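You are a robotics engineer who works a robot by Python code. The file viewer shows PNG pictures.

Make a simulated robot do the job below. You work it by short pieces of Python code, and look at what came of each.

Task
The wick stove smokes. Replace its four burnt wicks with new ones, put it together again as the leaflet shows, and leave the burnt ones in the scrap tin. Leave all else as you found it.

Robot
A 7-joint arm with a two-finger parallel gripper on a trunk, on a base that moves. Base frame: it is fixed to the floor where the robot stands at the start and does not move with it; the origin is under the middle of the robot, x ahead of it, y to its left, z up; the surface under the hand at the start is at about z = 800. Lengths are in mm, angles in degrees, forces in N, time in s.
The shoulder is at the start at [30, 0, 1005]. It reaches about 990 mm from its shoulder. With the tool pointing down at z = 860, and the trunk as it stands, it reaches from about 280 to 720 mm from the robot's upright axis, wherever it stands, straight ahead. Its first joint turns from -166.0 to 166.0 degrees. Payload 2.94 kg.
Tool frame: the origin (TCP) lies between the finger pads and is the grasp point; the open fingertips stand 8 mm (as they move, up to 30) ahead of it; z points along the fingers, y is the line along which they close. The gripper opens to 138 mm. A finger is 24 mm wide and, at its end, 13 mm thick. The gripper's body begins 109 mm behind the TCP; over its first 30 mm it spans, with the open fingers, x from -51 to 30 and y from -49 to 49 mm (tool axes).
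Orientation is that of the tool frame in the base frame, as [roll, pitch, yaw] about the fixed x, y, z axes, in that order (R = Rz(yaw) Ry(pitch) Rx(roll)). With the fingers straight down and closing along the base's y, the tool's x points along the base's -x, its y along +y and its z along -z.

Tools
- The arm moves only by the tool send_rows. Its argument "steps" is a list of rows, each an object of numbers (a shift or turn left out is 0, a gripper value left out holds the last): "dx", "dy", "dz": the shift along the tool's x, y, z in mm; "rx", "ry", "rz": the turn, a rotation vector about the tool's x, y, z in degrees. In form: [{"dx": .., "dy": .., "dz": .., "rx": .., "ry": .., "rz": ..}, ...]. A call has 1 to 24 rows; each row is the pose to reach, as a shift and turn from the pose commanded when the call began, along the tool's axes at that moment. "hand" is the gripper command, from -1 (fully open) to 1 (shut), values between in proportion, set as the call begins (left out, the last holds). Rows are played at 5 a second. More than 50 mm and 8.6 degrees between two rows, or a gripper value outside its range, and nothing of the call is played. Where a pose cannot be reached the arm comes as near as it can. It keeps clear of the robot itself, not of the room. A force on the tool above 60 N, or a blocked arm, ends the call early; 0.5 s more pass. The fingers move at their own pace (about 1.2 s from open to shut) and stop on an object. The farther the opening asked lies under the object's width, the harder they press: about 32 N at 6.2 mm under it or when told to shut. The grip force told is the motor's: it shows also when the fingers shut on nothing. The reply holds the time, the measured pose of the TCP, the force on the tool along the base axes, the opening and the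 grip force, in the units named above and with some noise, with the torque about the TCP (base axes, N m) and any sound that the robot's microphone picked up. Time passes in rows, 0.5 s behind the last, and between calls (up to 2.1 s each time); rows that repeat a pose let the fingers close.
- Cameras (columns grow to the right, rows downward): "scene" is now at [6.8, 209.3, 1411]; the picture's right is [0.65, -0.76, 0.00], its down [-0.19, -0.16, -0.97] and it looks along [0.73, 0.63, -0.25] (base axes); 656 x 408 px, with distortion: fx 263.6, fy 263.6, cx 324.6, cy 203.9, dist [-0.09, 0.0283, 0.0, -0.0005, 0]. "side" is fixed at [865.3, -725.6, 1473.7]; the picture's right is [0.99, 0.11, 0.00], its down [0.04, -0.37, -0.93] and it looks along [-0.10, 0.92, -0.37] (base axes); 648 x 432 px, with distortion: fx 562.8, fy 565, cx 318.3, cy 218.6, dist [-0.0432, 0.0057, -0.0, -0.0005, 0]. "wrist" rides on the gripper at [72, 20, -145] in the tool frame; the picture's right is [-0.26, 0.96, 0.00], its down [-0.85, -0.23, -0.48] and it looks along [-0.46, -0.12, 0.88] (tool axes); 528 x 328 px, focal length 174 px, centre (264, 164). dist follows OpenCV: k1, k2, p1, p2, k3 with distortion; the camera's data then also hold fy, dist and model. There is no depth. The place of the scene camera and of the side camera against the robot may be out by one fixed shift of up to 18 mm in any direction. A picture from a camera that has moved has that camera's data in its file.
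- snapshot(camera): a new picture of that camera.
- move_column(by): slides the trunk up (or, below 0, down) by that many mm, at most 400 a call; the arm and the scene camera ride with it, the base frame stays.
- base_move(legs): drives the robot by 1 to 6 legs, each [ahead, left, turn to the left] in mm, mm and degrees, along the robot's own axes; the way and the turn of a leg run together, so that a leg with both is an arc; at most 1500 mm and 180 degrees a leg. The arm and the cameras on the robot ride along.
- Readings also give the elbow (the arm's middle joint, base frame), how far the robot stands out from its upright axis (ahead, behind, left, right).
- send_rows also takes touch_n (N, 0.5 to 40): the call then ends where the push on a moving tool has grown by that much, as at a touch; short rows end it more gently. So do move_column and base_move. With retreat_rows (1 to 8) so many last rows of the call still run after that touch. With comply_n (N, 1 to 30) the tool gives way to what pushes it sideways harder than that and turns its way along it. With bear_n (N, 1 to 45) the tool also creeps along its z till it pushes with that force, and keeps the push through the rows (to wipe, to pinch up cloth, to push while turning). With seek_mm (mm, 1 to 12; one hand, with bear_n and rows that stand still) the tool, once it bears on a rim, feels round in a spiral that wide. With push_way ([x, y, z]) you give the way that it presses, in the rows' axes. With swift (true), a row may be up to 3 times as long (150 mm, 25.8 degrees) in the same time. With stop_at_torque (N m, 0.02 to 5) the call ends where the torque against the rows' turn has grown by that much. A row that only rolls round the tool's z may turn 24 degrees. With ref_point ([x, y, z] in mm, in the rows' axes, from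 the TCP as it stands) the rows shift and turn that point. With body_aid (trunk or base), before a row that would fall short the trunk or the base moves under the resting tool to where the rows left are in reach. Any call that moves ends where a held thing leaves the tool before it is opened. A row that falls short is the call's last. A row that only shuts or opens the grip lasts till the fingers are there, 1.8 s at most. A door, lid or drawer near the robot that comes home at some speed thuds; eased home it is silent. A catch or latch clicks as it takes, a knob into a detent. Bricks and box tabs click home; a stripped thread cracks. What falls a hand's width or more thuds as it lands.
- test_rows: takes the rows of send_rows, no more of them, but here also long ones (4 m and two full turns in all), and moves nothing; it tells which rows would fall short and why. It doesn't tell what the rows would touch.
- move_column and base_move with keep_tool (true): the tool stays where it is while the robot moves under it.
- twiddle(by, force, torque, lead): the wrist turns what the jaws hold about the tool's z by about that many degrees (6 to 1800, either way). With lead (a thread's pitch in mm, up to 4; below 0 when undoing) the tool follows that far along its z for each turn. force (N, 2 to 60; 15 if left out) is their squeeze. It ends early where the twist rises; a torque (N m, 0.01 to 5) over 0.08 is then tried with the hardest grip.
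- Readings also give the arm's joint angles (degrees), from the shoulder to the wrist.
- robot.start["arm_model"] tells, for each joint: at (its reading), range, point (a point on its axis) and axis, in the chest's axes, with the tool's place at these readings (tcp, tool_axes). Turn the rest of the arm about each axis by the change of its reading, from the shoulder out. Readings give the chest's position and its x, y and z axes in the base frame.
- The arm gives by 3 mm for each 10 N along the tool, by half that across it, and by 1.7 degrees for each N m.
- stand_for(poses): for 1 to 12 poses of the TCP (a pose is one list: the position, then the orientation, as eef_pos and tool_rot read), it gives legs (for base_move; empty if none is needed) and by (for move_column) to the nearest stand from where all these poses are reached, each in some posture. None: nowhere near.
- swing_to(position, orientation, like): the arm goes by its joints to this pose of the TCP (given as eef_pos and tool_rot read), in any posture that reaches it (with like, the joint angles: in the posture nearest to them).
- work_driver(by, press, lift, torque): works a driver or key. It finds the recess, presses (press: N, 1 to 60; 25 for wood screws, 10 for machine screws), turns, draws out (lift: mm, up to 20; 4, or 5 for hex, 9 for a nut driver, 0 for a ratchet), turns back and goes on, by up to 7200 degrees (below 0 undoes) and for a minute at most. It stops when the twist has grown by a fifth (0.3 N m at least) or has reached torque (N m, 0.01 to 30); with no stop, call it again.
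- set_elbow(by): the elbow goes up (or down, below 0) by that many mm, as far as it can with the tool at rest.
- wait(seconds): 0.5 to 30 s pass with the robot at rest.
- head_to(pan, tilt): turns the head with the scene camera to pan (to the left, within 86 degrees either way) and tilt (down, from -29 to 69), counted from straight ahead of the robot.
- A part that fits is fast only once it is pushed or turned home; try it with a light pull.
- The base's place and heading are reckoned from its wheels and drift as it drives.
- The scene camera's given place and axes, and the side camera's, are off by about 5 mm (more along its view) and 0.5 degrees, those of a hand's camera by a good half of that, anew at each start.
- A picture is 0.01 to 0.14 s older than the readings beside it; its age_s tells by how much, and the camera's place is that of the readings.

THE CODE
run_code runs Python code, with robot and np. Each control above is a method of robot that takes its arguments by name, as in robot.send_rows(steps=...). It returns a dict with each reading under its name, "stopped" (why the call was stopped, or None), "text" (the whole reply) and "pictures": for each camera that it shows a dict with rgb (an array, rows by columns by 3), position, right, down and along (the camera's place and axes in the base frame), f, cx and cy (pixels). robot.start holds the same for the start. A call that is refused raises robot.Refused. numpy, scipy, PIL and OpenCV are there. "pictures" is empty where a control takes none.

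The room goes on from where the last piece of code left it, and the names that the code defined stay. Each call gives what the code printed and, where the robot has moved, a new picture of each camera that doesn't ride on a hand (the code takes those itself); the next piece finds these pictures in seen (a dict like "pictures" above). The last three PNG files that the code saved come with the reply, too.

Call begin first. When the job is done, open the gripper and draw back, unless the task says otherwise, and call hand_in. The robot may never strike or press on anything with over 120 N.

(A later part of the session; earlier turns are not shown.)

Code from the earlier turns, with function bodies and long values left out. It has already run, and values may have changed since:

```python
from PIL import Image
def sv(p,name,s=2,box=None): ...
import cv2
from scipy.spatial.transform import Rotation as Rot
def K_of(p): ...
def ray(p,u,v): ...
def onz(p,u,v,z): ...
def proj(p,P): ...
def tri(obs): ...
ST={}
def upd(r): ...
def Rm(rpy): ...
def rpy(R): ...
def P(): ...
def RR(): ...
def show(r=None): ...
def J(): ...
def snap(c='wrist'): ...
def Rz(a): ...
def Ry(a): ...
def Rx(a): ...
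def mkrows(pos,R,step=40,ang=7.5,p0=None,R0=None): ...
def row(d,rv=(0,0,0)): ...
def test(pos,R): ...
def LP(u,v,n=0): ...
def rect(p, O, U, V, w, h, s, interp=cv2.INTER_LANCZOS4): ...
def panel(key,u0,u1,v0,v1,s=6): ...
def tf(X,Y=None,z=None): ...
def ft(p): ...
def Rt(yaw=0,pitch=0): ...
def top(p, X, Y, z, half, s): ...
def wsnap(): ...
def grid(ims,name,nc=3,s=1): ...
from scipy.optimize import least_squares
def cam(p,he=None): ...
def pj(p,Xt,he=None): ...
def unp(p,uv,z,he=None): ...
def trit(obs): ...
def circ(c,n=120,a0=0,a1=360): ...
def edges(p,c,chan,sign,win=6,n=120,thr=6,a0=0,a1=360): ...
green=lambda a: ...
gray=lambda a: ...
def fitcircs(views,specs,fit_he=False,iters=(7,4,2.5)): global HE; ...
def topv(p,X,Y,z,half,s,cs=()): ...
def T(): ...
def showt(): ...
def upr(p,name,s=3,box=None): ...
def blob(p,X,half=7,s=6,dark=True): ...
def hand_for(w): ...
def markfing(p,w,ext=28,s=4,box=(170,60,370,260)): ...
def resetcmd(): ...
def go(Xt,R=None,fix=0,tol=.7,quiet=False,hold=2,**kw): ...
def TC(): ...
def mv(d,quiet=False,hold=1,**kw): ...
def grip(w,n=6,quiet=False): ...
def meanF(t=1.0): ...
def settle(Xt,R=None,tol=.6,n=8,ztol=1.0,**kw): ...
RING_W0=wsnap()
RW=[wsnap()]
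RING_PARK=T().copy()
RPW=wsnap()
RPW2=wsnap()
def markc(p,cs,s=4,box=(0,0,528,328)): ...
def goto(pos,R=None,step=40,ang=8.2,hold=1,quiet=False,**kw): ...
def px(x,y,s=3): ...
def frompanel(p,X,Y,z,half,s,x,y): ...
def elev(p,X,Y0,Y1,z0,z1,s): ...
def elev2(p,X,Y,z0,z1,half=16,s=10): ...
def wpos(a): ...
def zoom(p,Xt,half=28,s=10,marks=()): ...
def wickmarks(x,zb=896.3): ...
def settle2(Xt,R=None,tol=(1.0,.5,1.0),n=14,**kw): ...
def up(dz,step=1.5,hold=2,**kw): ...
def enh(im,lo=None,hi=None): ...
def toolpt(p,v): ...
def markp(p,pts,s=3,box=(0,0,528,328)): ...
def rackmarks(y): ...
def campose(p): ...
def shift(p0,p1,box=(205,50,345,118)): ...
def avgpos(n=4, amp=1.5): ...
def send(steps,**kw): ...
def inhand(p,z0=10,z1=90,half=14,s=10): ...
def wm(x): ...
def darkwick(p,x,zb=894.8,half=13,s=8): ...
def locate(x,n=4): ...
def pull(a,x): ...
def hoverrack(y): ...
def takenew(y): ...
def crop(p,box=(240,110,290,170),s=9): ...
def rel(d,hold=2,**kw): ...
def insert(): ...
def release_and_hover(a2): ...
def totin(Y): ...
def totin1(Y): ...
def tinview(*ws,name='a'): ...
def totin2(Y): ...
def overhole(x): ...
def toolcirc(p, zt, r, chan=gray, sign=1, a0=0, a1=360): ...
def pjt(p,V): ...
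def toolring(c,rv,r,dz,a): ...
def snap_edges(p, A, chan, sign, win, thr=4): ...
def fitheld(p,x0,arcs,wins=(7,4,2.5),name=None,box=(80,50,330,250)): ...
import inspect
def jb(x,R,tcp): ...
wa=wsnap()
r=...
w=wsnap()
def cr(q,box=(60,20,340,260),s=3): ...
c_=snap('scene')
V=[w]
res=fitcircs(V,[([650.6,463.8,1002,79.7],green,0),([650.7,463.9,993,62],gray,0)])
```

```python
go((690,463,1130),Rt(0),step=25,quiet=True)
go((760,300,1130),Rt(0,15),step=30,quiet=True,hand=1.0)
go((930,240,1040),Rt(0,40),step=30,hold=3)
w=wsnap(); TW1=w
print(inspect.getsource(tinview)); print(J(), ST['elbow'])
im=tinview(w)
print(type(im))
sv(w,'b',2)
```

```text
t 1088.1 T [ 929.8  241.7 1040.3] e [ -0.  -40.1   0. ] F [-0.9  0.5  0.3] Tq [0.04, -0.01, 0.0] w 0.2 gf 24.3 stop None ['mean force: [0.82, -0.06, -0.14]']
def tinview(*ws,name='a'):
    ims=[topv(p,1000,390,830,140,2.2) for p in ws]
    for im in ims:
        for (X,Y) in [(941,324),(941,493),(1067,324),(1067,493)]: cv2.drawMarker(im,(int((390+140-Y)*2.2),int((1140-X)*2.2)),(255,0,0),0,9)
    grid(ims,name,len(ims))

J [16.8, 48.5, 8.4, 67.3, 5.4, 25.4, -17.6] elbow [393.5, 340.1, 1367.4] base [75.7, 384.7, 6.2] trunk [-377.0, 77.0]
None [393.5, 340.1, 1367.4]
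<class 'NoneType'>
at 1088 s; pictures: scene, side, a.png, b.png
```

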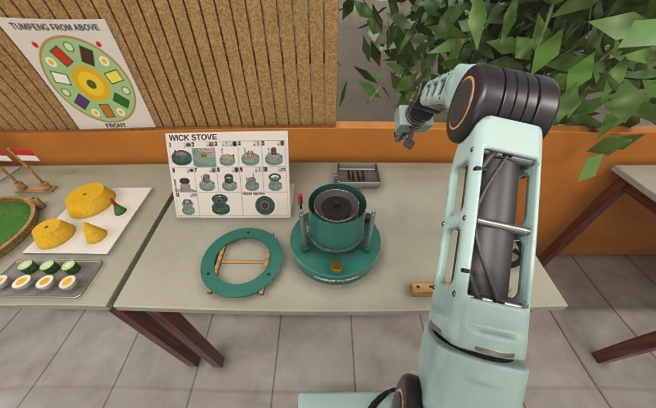

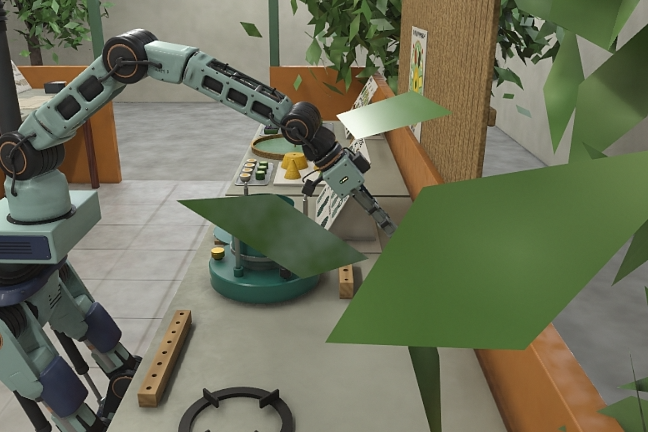

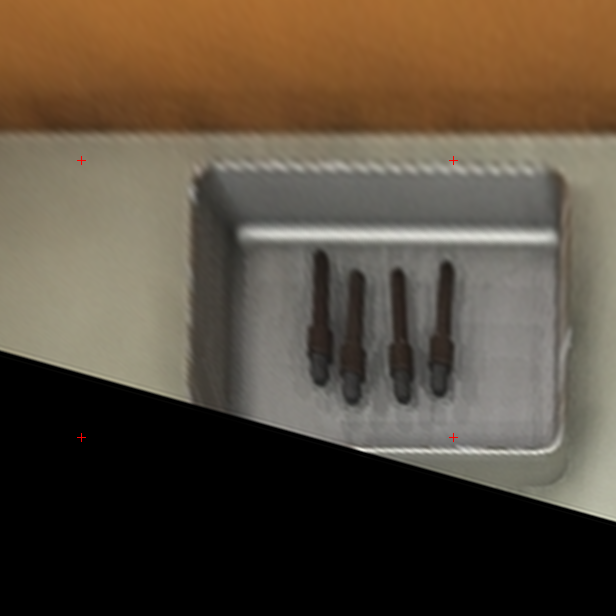

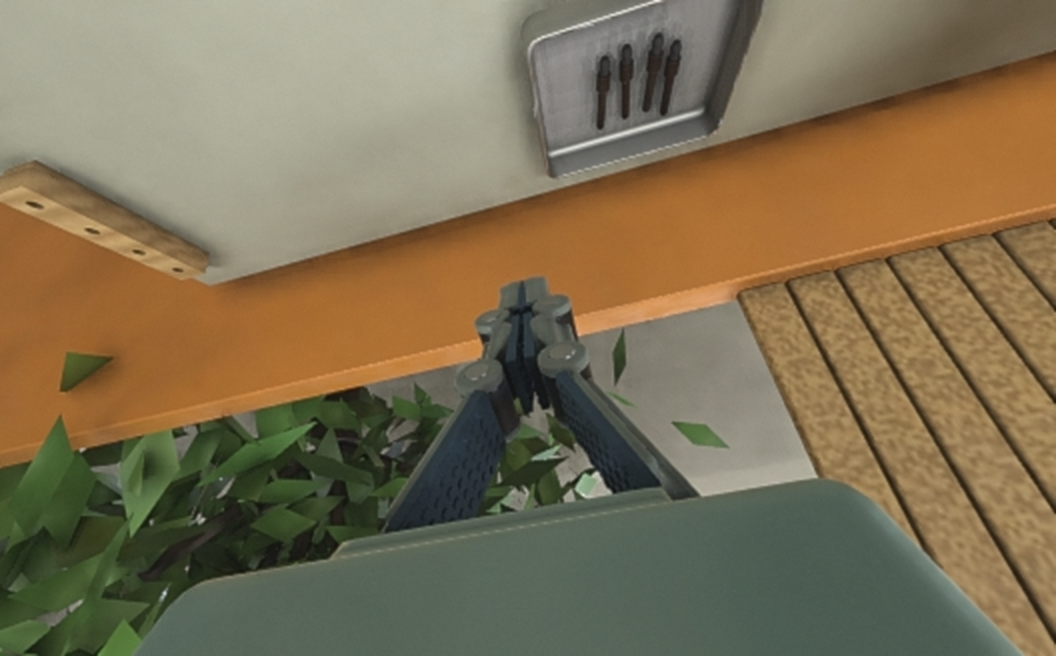

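```python
r=go((985,238,925),Rt(0,40),step=20,hold=2)
r=go((993,238,870),Rt(0,40),step=8,hold=2,touch_n=4)
if not r['stopped']: r=go((993,238,839),Rt(0,40),step=4,hold=3,touch_n=3)
w=wsnap(); sv(w,'b',2); print(J())
```

```text
t 1090.1 T [983.8 238.3 926.4] e [ -0.1 -40.1   0.1] F [-0.9 -0.1  0.3] Tq [-0.01, 0.01, 0.01] w 0.2 gf 24.6 stop None ['mean force: [0.37, -0.01, -0.65]']
t 1092.9 T [993.2 238.7 869.3] e [ -0.1 -40.1   0.1] F [-0.2 -1.1 -0.9] Tq [0.0, 0.0, 0.01] w 0.2 gf 24.6 stop None ['mean force: [-0.26, -0.04, -0.23]']
t 1095.3 T [992.3 237.6 838. ] e [ -0.  -40.1   0. ] F [0.4 1.  0.4] Tq [0.0, 0.0, 0.0] w 0.2 gf 25.1 stop None ['mean force: [-0.4, -0.33, 0.16]']
J [14.1, 80.4, 8.3, 38.3, 4.5, 22.6, -19.2] elbow [463.4, 345.1, 1182.4] base [75.7, 384.7, 6.2] trunk [-377.0, 77.0]
None
at 1095 s; pictures: scene, side, b.png
```

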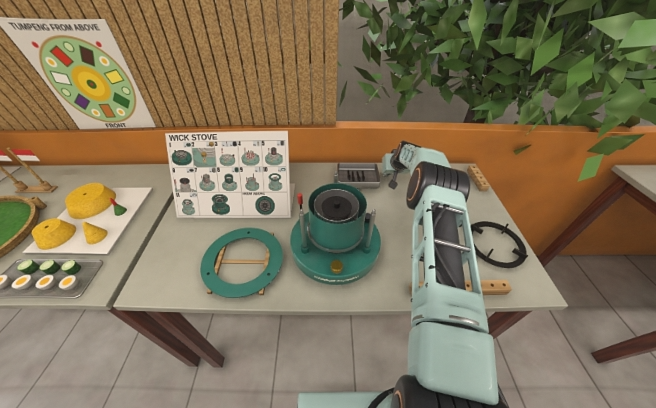

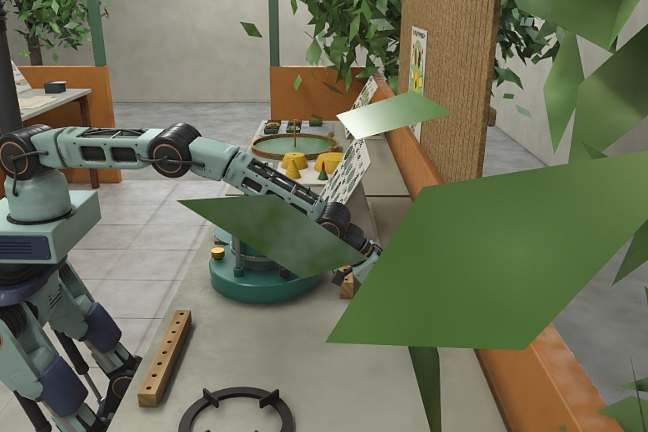

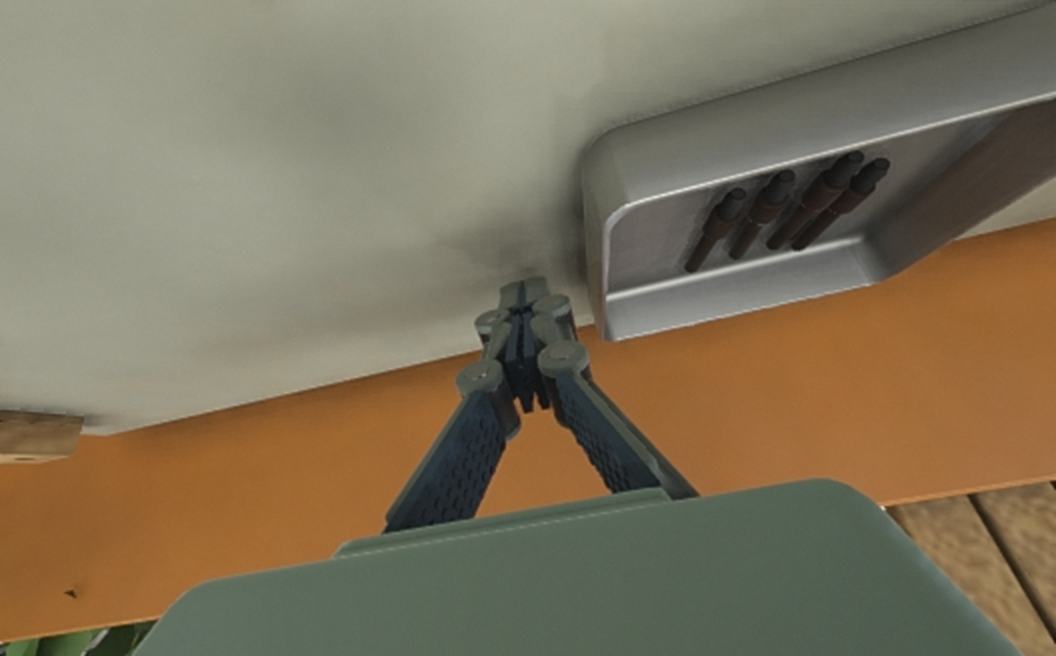

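```python
r=go((993,264,839),Rt(0,40),step=2,hold=2,touch_n=5)
w1=wsnap()
tinview(TW1,w1); sv(w1,'b',2)
```

```text
t 1098.7 T [991.8 264.5 838. ] e [ -0.1 -40.1   0. ] F [0.7 0.2 0.7] Tq [-0.05, -0.0, -0.03] w 0.2 gf 24.1 stop None ['mean force: [-0.09, -0.39, 0.45]']
at 1099 s; pictures: scene, side, a.png, b.png
```

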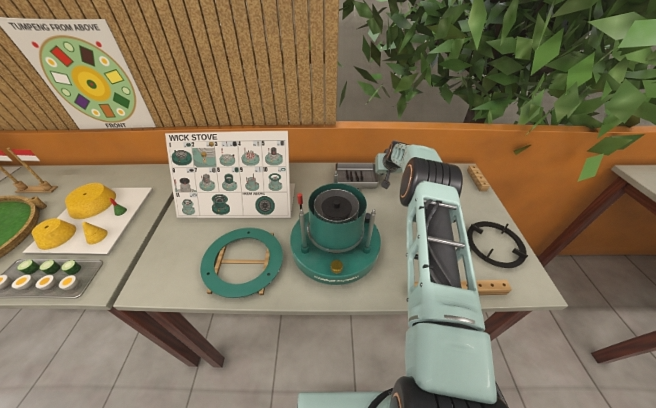

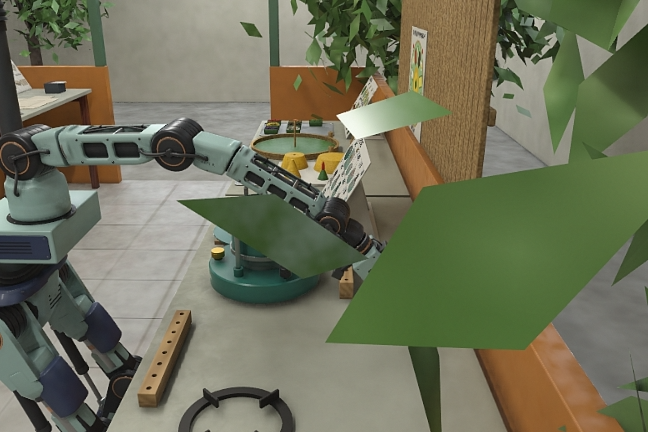

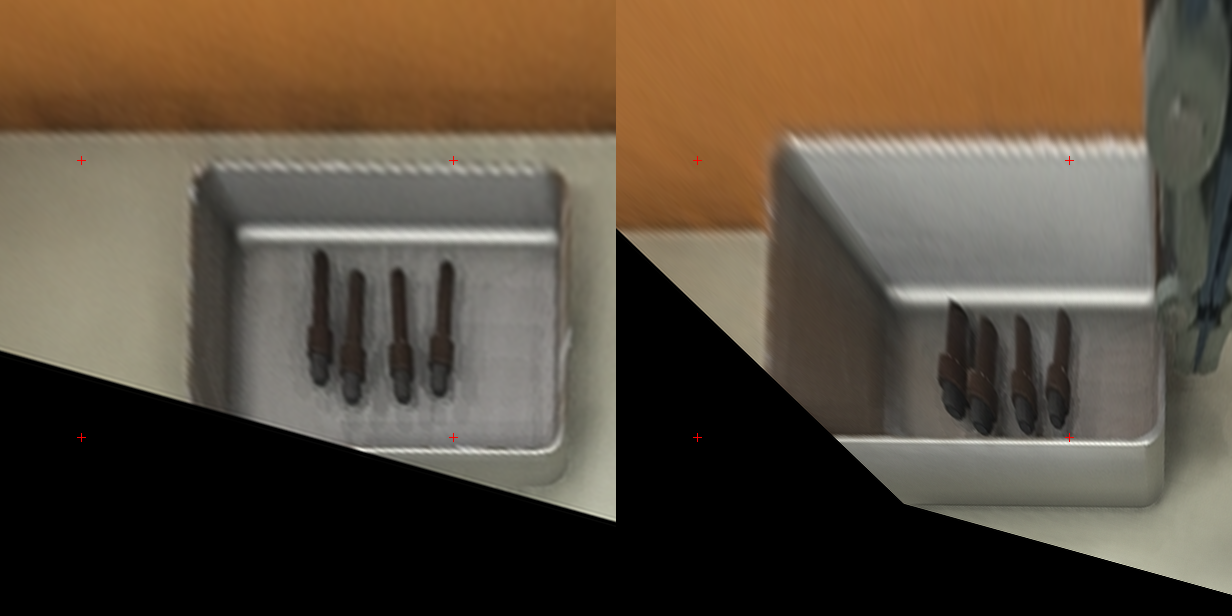

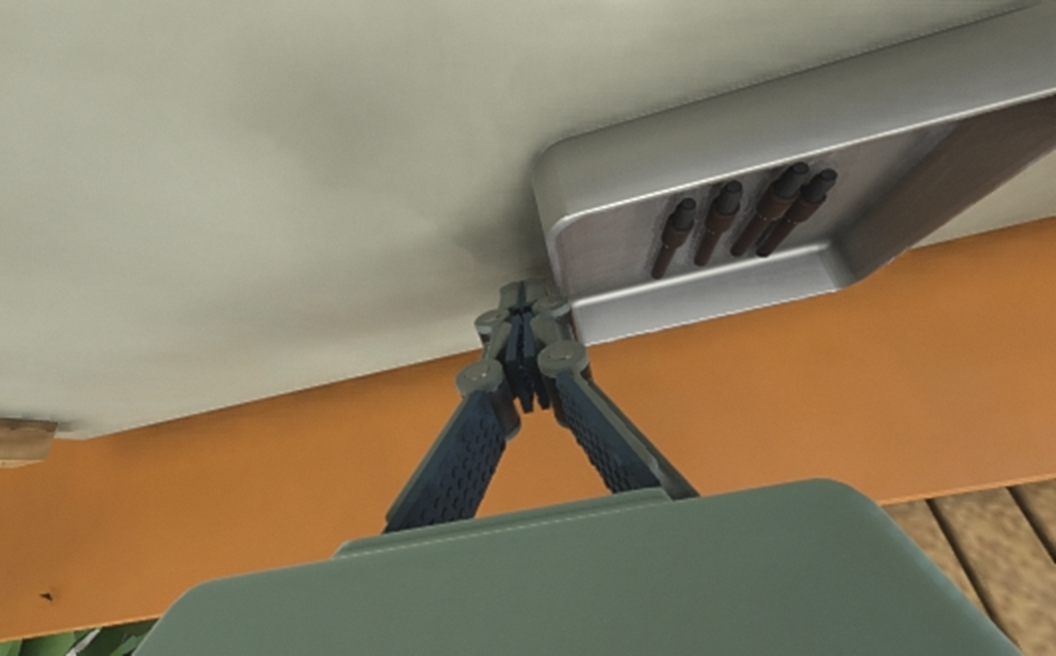

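```python
r=go((993,282,839),Rt(0,40),step=2,hold=2,touch_n=5)
r=go((993,262,839),Rt(0,40),step=4,hold=1)
r=go((985,255,925),Rt(0,40),step=15,hold=1)
r=go((930,260,1040),Rt(0,40),step=25,hold=1)
r=go((900,330,1080),Rt(0,25),step=25,hold=3)
w1=wsnap(); TW2=w1
tinview(TW1,w1); sv(w1,'b',2)
```

```text
t 1101.1 T [993.2 281.6 840.2] e [ -0.  -40.1   0. ] F [ 0.4 -0.3 -0.1] Tq [0.02, -0.04, -0.01] w 0.2 gf 24.7 stop None ['mean force: [0.07, -0.45, 0.49]']
t 1102.4 T [995.3 263.3 839.1] e [ -0.  -40.1   0.1] F [ 0.4 -1.  -0.8] Tq [-0.0, -0.01, -0.03] w 0.2 gf 24.6 stop None []
t 1104.1 T [985.7 255.2 926.4] e [ -0.  -40.1   0. ] F [ 0.4  0.3 -0.4] Tq [-0.0, -0.02, 0.01] w 0.2 gf 24.6 stop None []
t 1105.9 T [ 928.6  261.  1040.5] e [ -0.1 -40.1   0. ] F [ 0.5 -0.4 -0.3] Tq [-0.01, 0.0, -0.02] w 0.2 gf 24.4 stop None []
t 1107.3 T [ 898.7  332.8 1078.2] e [ -0.1 -24.6  -0.1] F [-0.6 -1.1 -0.6] Tq [0.0, 0.04, -0.01] w 0.2 gf 25.4 stop None ['mean force: [-0.15, 0.09, -0.09]']
at 1107 s; pictures: scene, side, a.png, b.png
```

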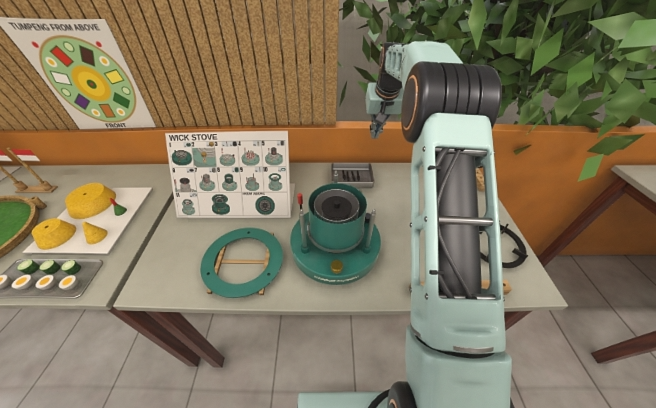

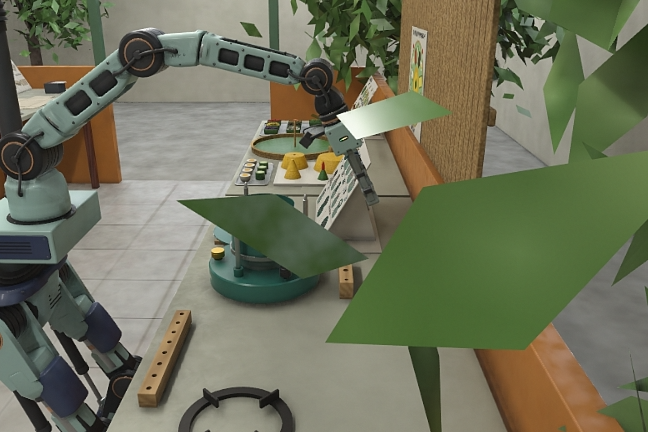

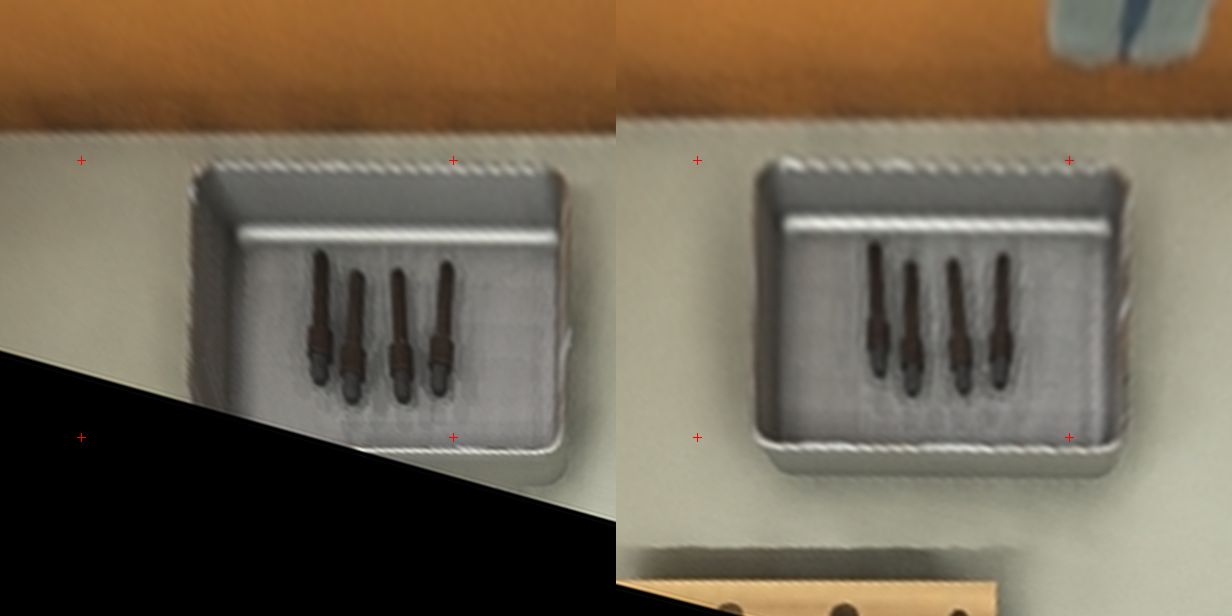

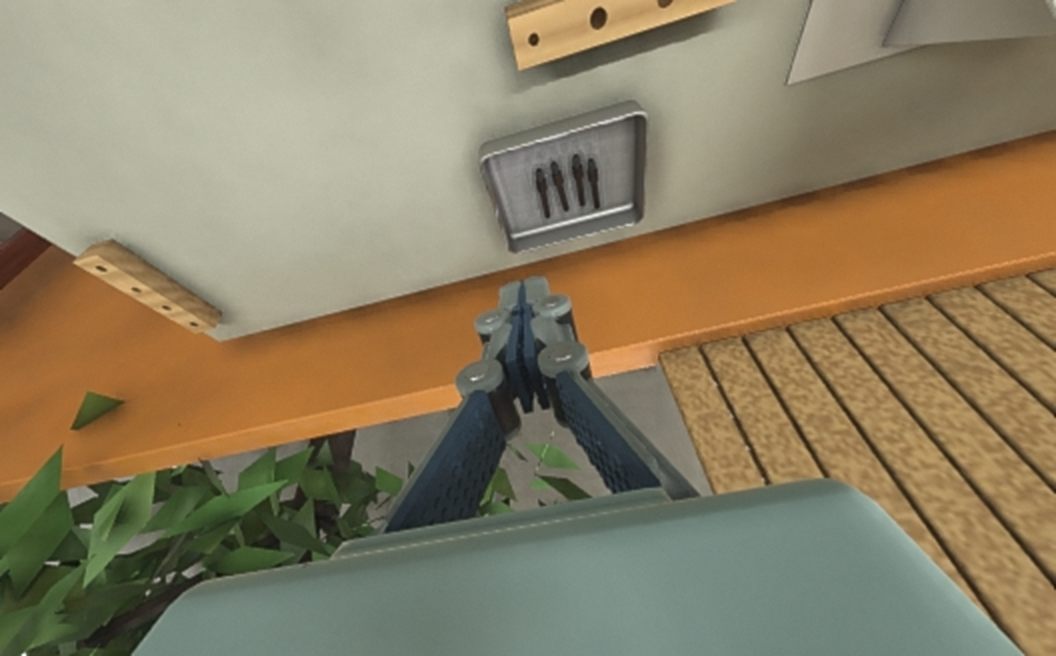

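```python
go((760,380,1130),Rt(0,10),step=30,quiet=True,hold=0)
go((620,560,1130),Rt(45),step=30,quiet=True,hold=0,hand=float(hand_for(54)))
go((495,750,1100),Rt(90),step=30,quiet=True,hold=0)
go((490.7,752.4,900),Rt(90),step=25,hold=3)
w=wsnap(); print(J())
print(RING_PARK)
for nm in ('RPW','RPW2','RING_W0','RING_W1'):
    q=globals()[nm]; print(nm, ft(campose(q)[0]).round(1))
print(len(RW),[ft(campose(q)[0]).round(1).tolist() for q in RW])
grid([markc(w,[[595,752,817,86],[595,752,817,126]],2,(0,0,528,328)),markc(RPW2,[[595,752,817,86],[595,752,817,126]],2,(0,0,528,328))],'a',1,1)
```

```text
t 1115.4 T [490.  750.3 898.9] e [ 0.1 -0.1 89.7] F [ 0.2 -0.5 -0.7] Tq [-0.01, 0.03, 0.02] w 53.6 gf 0.1 stop None ['mean force: [0.15, 0.25, -0.44]']
J [-32.2, 40.8, 20.5, 100.3, -19.8, 42.3, -27.1] elbow [300.3, 560.1, 1406.5] base [75.7, 384.7, 6.2] trunk [-377.0, 77.0]
None
[491.1 753.2 837.5]
RPW [491.3 752.6 836.4]
RPW2 [491.  752.4 837. ]
RING_W0 [ 545.5  463.1 1039.2]
RING_W1 [ 546.   463.1 1039.3]
6 [[546.9, 463.3, 1041.4], [547.1, 463.2, 1049.6], [546.9, 463.5, 1058.0], [547.2, 463.2, 1086.2], [489.4, 752.0, 1084.6], [493.5, 752.7, 866.6]]
at 1115 s; pictures: scene, side, a.png
```

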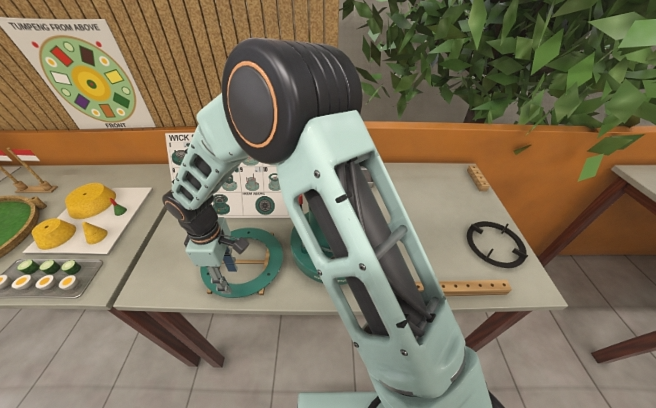

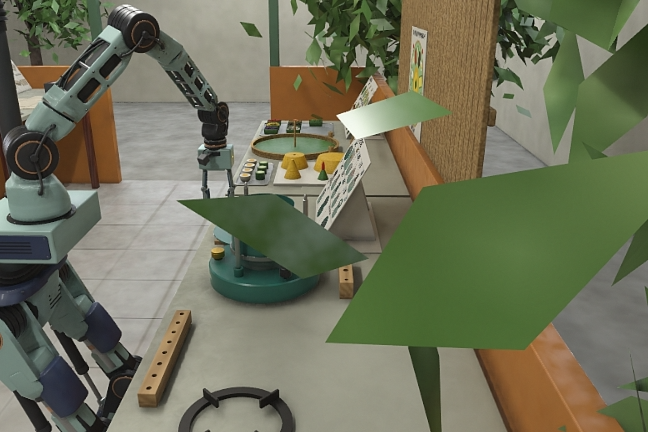

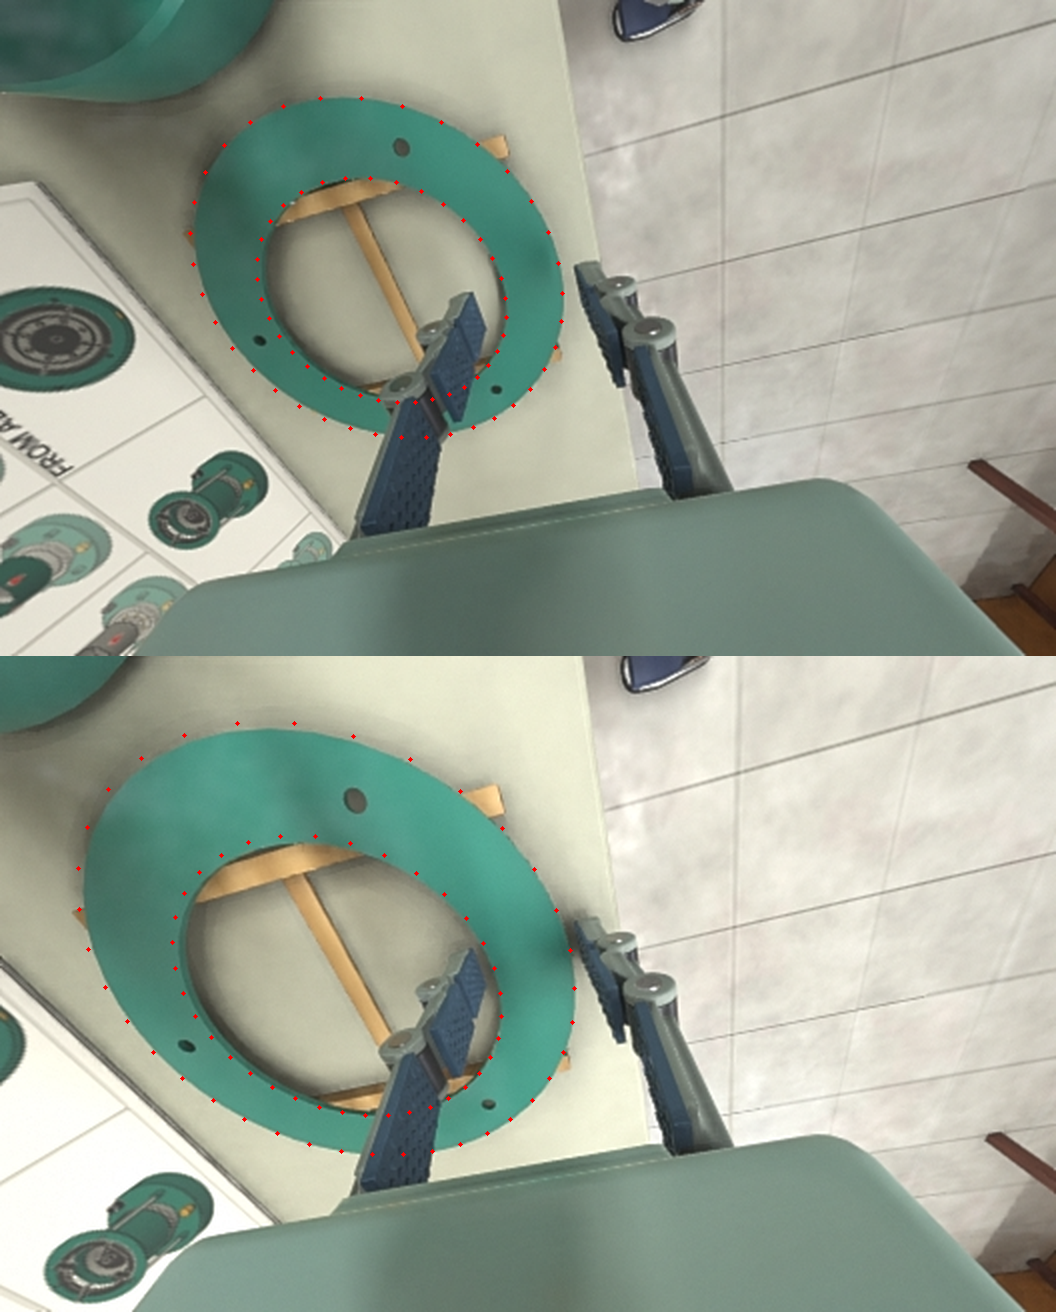

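```python
r=go((490.9,752.5,860),Rt(90),step=10,hold=1,quiet=True)
r=go((490.9,752.5,837),Rt(90),step=3,hold=2,touch_n=3)
p_,pics=avgpos(3); print(p_)
w=pics[-1]
def holes(p,guess,win=9):
    out=[]
    g=p['rgb'].astype(float); gg=g[...,1]-g[...,0]
    for (u,v) in guess:
        u0,v0=int(round(u)),int(round(v))
        sub=gg[v0-win:v0+win+1,u0-win:u0+win+1]
        bg=np.median(np.concatenate([sub[0],sub[-1],sub[:,0],sub[:,-1]])); lo=sub.min()
        wgt=np.clip((bg-sub)/(bg-lo)-.25,0,.5)
        yy,xx=np.mgrid[v0-win:v0+win+1,u0-win:u0+win+1]
        out.append([(xx*wgt).sum()/wgt.sum(),(yy*wgt).sum()/wgt.sum()])
    return np.array(out)
G=[(177.5,72),(93,195),(244,224)]
for q in [RPW,RPW2]+pics: print(holes(q,G).round(2).tolist())
def blend(a,b):
    A=cv2.cvtColor(a['rgb'],cv2.COLOR_RGB2GRAY); B=cv2.cvtColor(b['rgb'],cv2.COLOR_RGB2GRAY)
    return dict(rgb=np.stack([A,B,B],2))
grid([cr(w,(20,20,340,260)),cr(blend(w,RPW2),(20,20,340,260))],'a',2,1)
```

```text
t 1118.8 T [491.7 751.4 838.5] e [ 0.1 -0.1 90.2] F [-0.1  0.5 -0.5] Tq [-0.01, 0.02, 0.01] w 53.6 gf 0.1 stop None ['mean force: [-0.02, 0.45, -0.31]']
[491.5 752.5 839.3]
[[177.71, 71.06], [91.06, 196.81], [244.06, 223.13]]
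[[177.3, 71.97], [92.92, 194.93], [244.24, 223.88]]
[[178.13, 69.46], [91.09, 195.37], [246.4, 224.85]]
[[179.1, 70.71], [90.71, 197.07], [246.63, 224.86]]
[[179.24, 71.07], [90.87, 196.96], [246.52, 224.77]]
at 1122 s; pictures: scene, side, a.png
```

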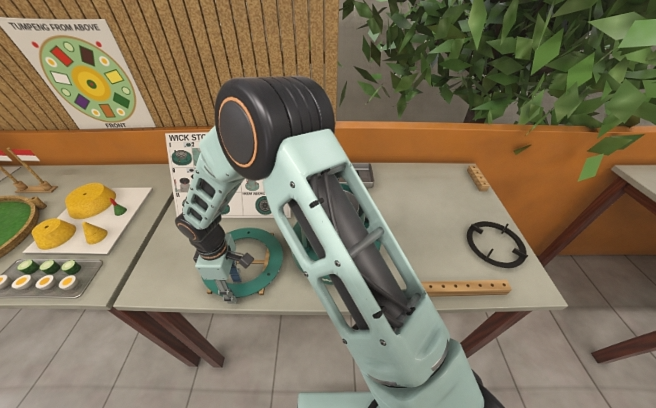

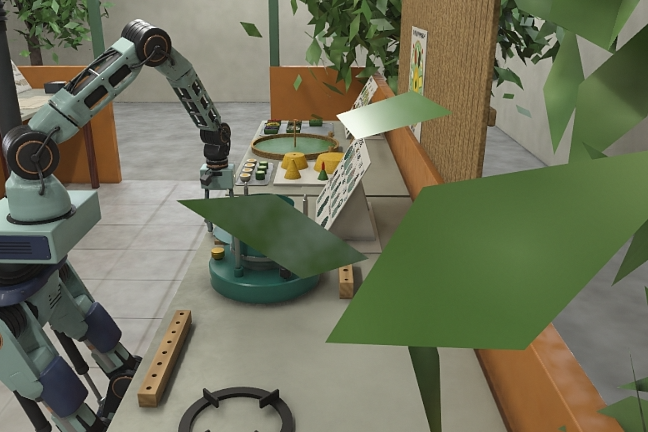

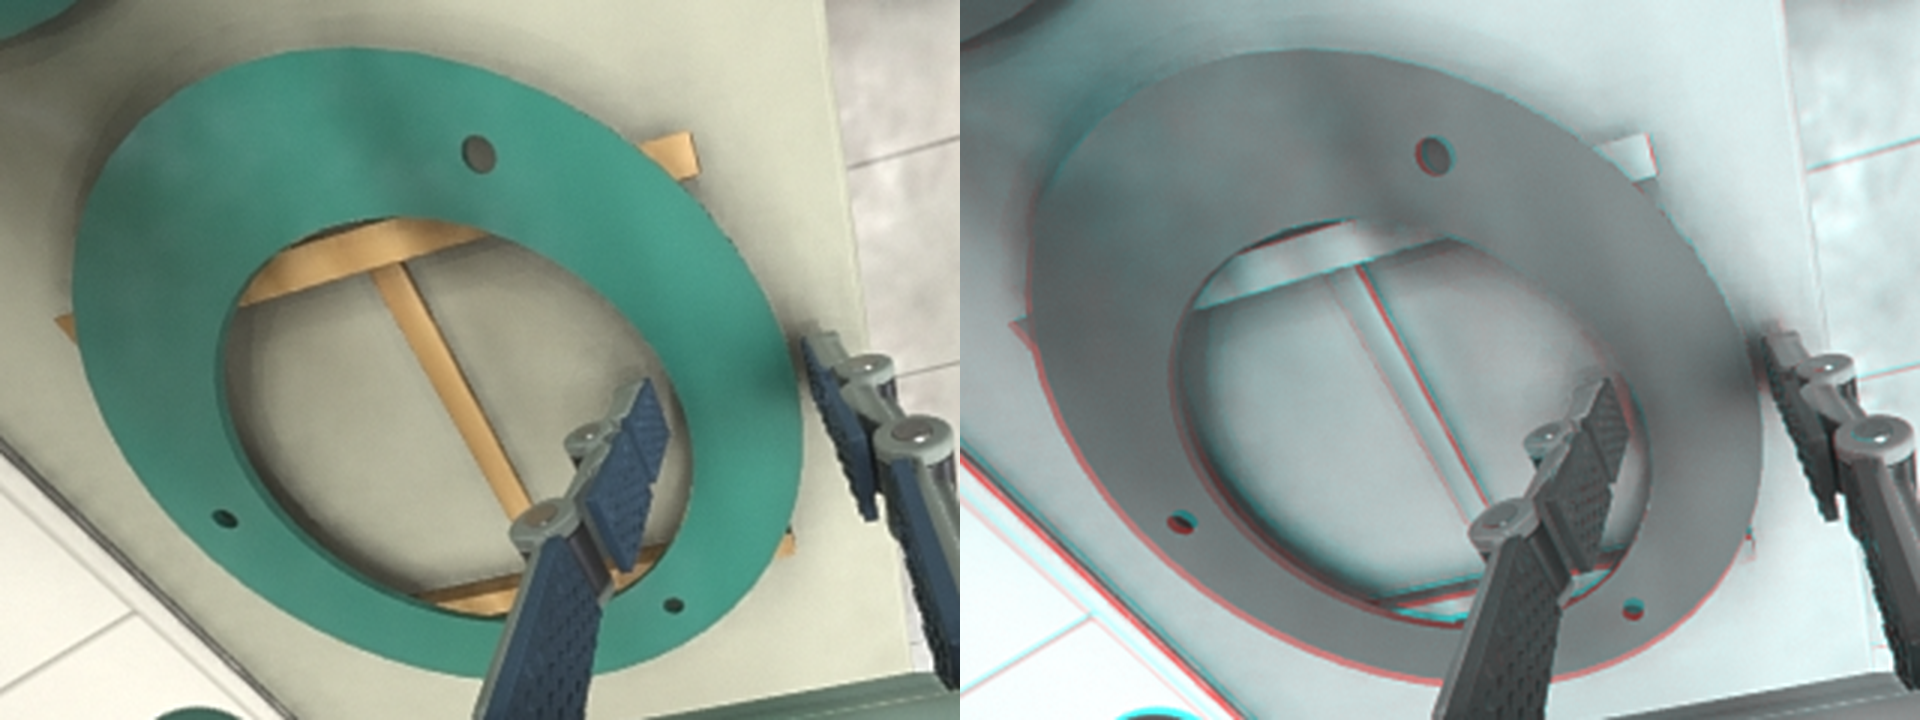

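```python
rel((-0.6,0,-2.2),hold=3)
w=wsnap()
def holes(p,guess,win=7):
    out=[]
    g=p['rgb'].astype(float); gg=(g[...,1]-g[...,0])
    for (u,v) in guess:
        for it in range(3):
            u0,v0=int(round(u)),int(round(v))
            sub=gg[v0-win:v0+win+1,u0-win:u0+win+1]
            bg=np.median(np.concatenate([sub[0],sub[-1],sub[:,0],sub[:,-1]])); lo=sub.min()
            wgt=np.clip((bg-sub)/(bg-lo)-.3,0,.4)
            yy,xx=np.mgrid[v0-win:v0+win+1,u0-win:u0+win+1]
            u,v=(xx*wgt).sum()/wgt.sum(),(yy*wgt).sum()/wgt.sum()
        out.append([u,v])
    return np.array(out)
for q in [RPW,RPW2,w]: print(holes(q,G).round(2).tolist())
grid([cr(w,(20,20,340,260)),cr(RING_W0,(20,20,340,260)),cr(RW[2],(20,20,340,260)),cr(RW[3],(20,20,340,260))],'a',2,1)
```

```text
[[177.76, 71.05], [94.74, 192.91], [243.99, 222.86]]
[[177.33, 71.93], [93.44, 194.41], [243.89, 223.5]]
[[177.26, 69.53], [92.26, 193.14], [243.84, 222.41]]
at 1123 s; pictures: scene, side, a.png
```

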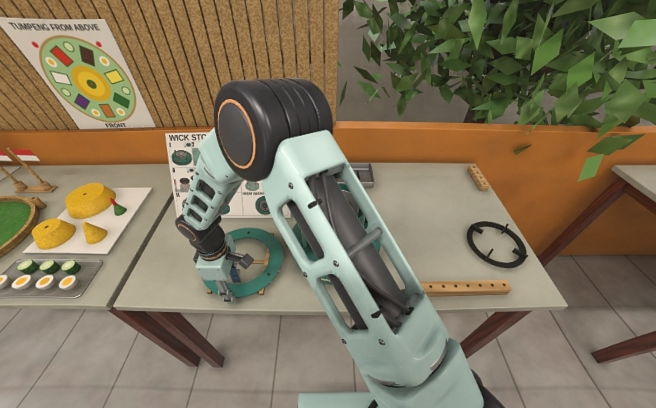

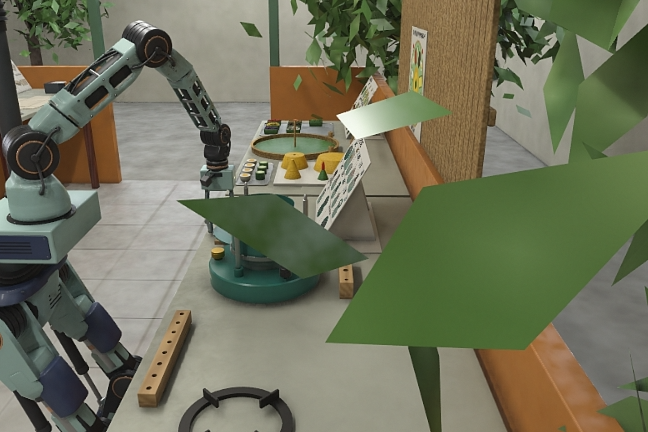

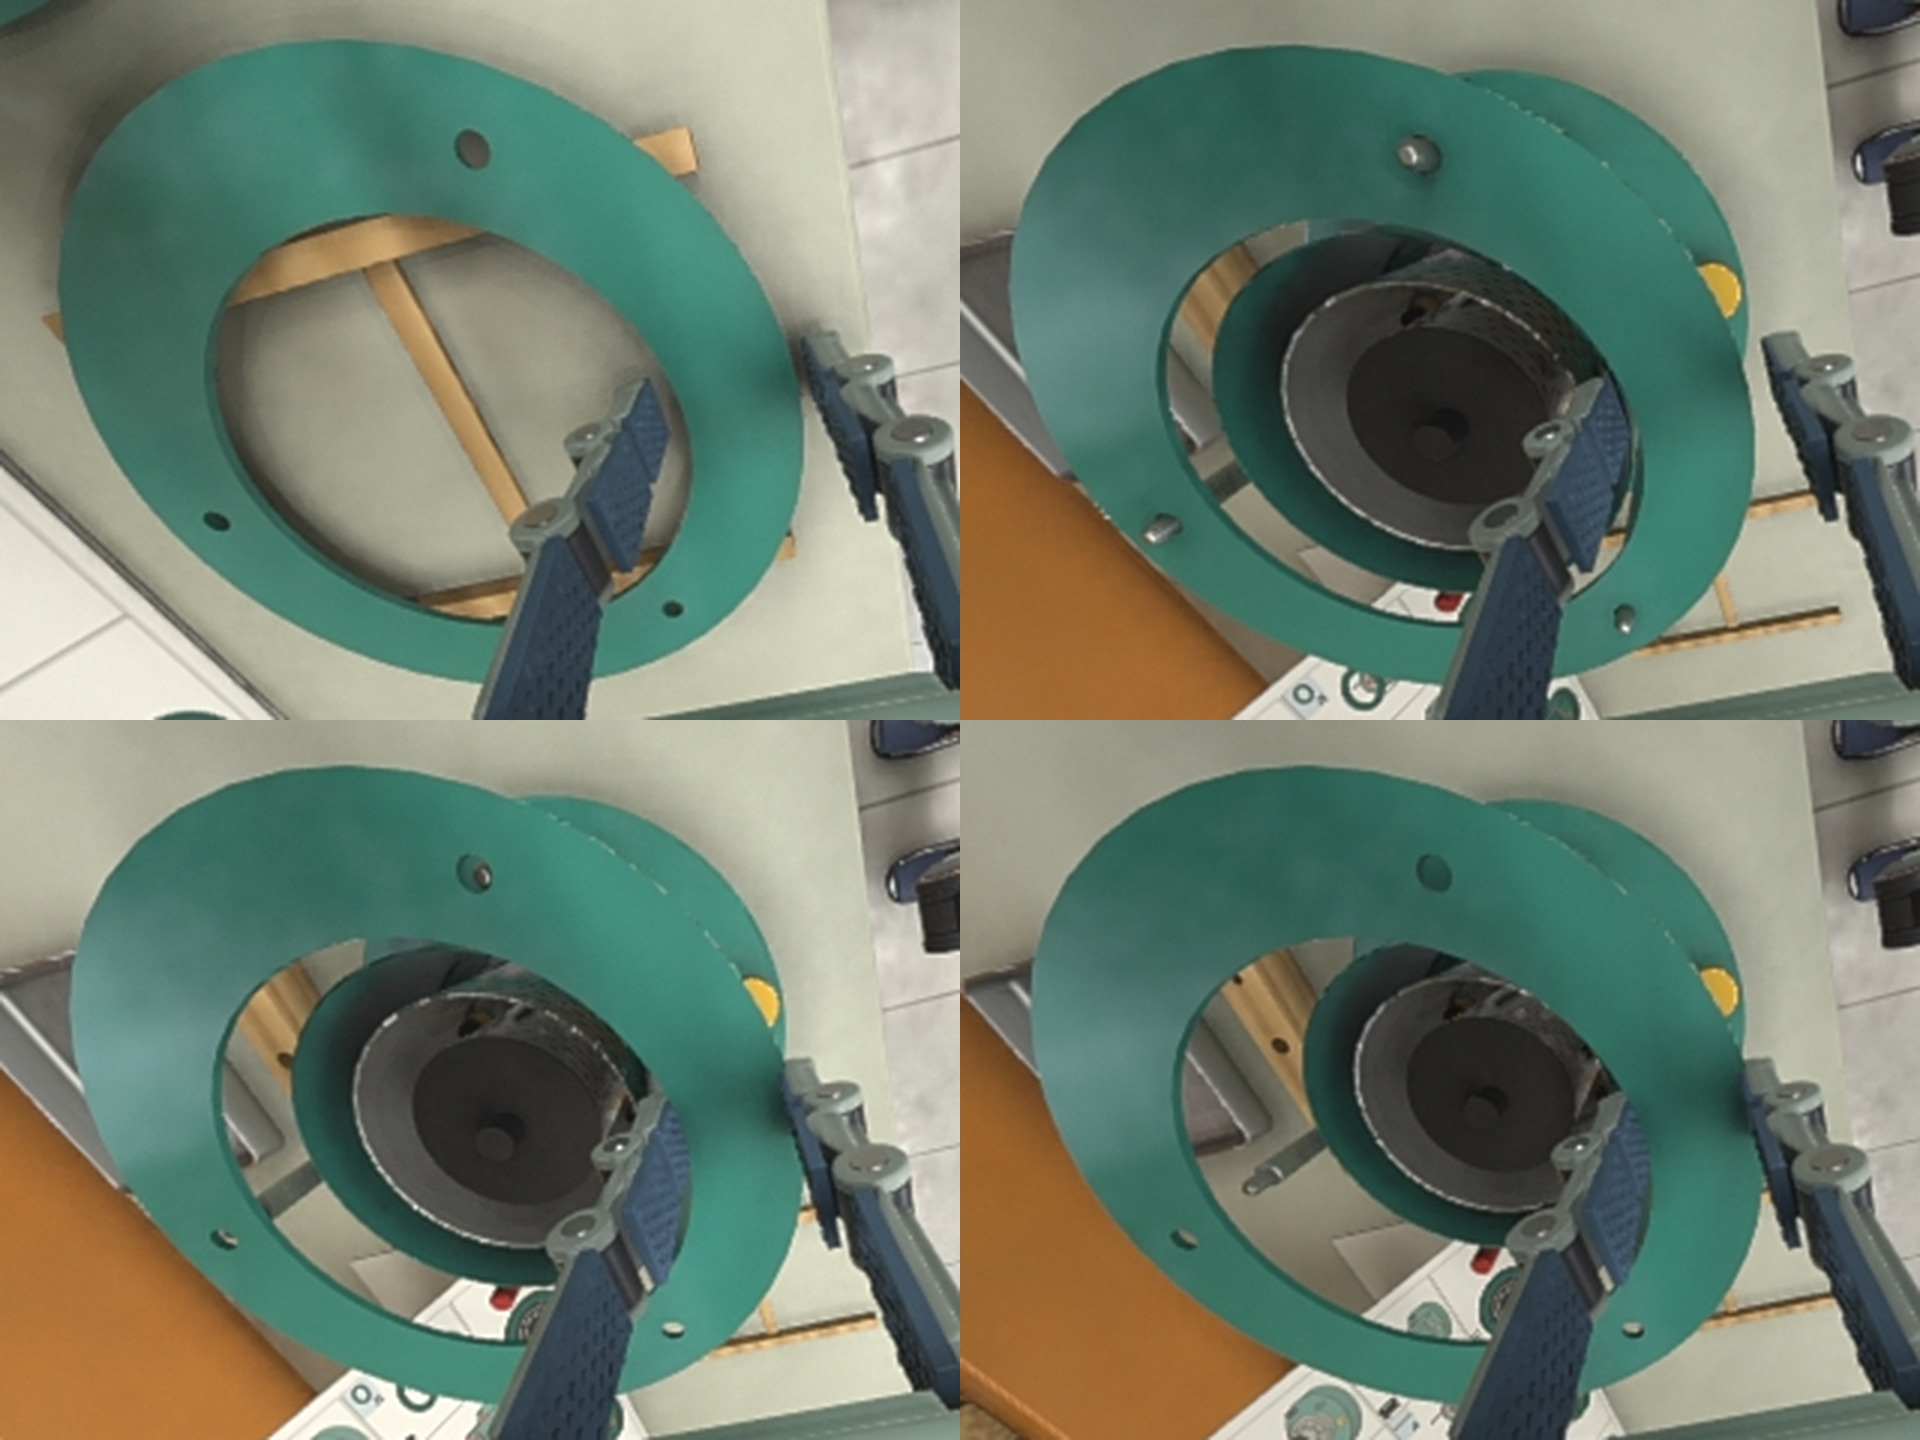

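```python
rel((0,0,0.4),hold=1)
grip(42,n=3,quiet=True); grip(0,n=7)
wg=wsnap()
up(12,step=1.5,hold=2); up(30,step=6,hold=3)
w=wsnap()
def ringpts(v):
    Rm=Rot.from_rotvec(v[3:6],degrees=True).as_matrix(); out=[]
    def arc(c,r,a):
        a=np.radians(a); return np.stack([c[0]+r*np.cos(a),c[1]+r*np.sin(a),0*a],1)@Rm.T+v[:3]
    out.append(arc((0,0),RO,np.arange(-170,60,3.)))
    out.append(arc((0,0),RI,np.arange(-50,50,3.)))
    for a in (-90,30,150):
        out.append(arc((RH*np.cos(np.radians(a)),RH*np.sin(np.radians(a))),4.6,np.arange(0,360,20.)))
    return out
RO,RI,RH=125.,85.,107.
def fitring(p,x0=(0,-104,21,-1,0,0),wins=(6,3,2),draw=True):
    x=np.array(x0,float)
    for win in wins:
        D=[snap_edges(p,pjt(p,A),green if k<2 else (lambda im: im[...,1]),0,win if k<2 else min(win,2.5)) for k,A in enumerate(ringpts(x))]
        def res(v): return np.concatenate([((pjt(p,A)-E)*N).sum(1)[ok] for A,(E,N,ok) in zip(ringpts(v),D)])
        s=least_squares(res,x,loss='cauchy',f_scale=.4); x=s.x
    print('fit',np.round(x,2).tolist(),'res',np.median(np.abs(s.fun)).round(2),len(s.fun))
    box=(20,20,340,260); sc=3; im=cr(p,box,sc)
    for A in ringpts(x):
        for u,v in pjt(p,A[::2]): cv2.circle(im,(int((u+.5-box[0])*sc),int((v+.5-box[1])*sc)),1,(255,0,0),-1)
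    return x,im
xs=[];ims=[]
for q in (RW[2],RW[5],wg,w):
    x,im=fitring(q); xs.append(x); ims.append(im)
grid(ims,'a',2,1)
```

```text
t 1126.4 T [490.2 752.1 836. ] e [ 0.1 -0.2 90.2] F [-0.9 -1.  -0.1] Tq [0.23, -0.13, 0.02] w 36.3 gf 31.5 stop None ['mean force: [0.05, -0.24, 0.3]']
t 1128.6 T [490.5 753.7 850.2] e [ 0.2 -0.1 90.2] F [-0.1 -0.2 -3.3] Tq [0.01, 0.31, -0.01] w 36.3 gf 31.4 stop None ['mean force: [0.23, -0.44, -2.96]']
t 1130.2 T [492.  753.8 877.7] e [ 0.2 -0.1 90.2] F [-1.1 -0.2 -3.1] Tq [0.01, 0.29, -0.02] w 36.3 gf 31.3 stop None ['mean force: [0.17, 0.1, -2.67]']
fit [-0.98, -102.65, 21.12, -0.57, 0.11, -0.55] res 0.24 113
fit [-1.41, -101.51, 19.31, -1.42, 0.21, 0.57] res 0.18 125
fit [-0.79, -101.8, 18.9, -0.49, 0.76, 0.08] res 0.16 121
fit [-0.93, -101.55, 18.47, -0.72, 0.75, 0.09] res 0.18 129
at 1130 s; pictures: scene, side, a.png
```

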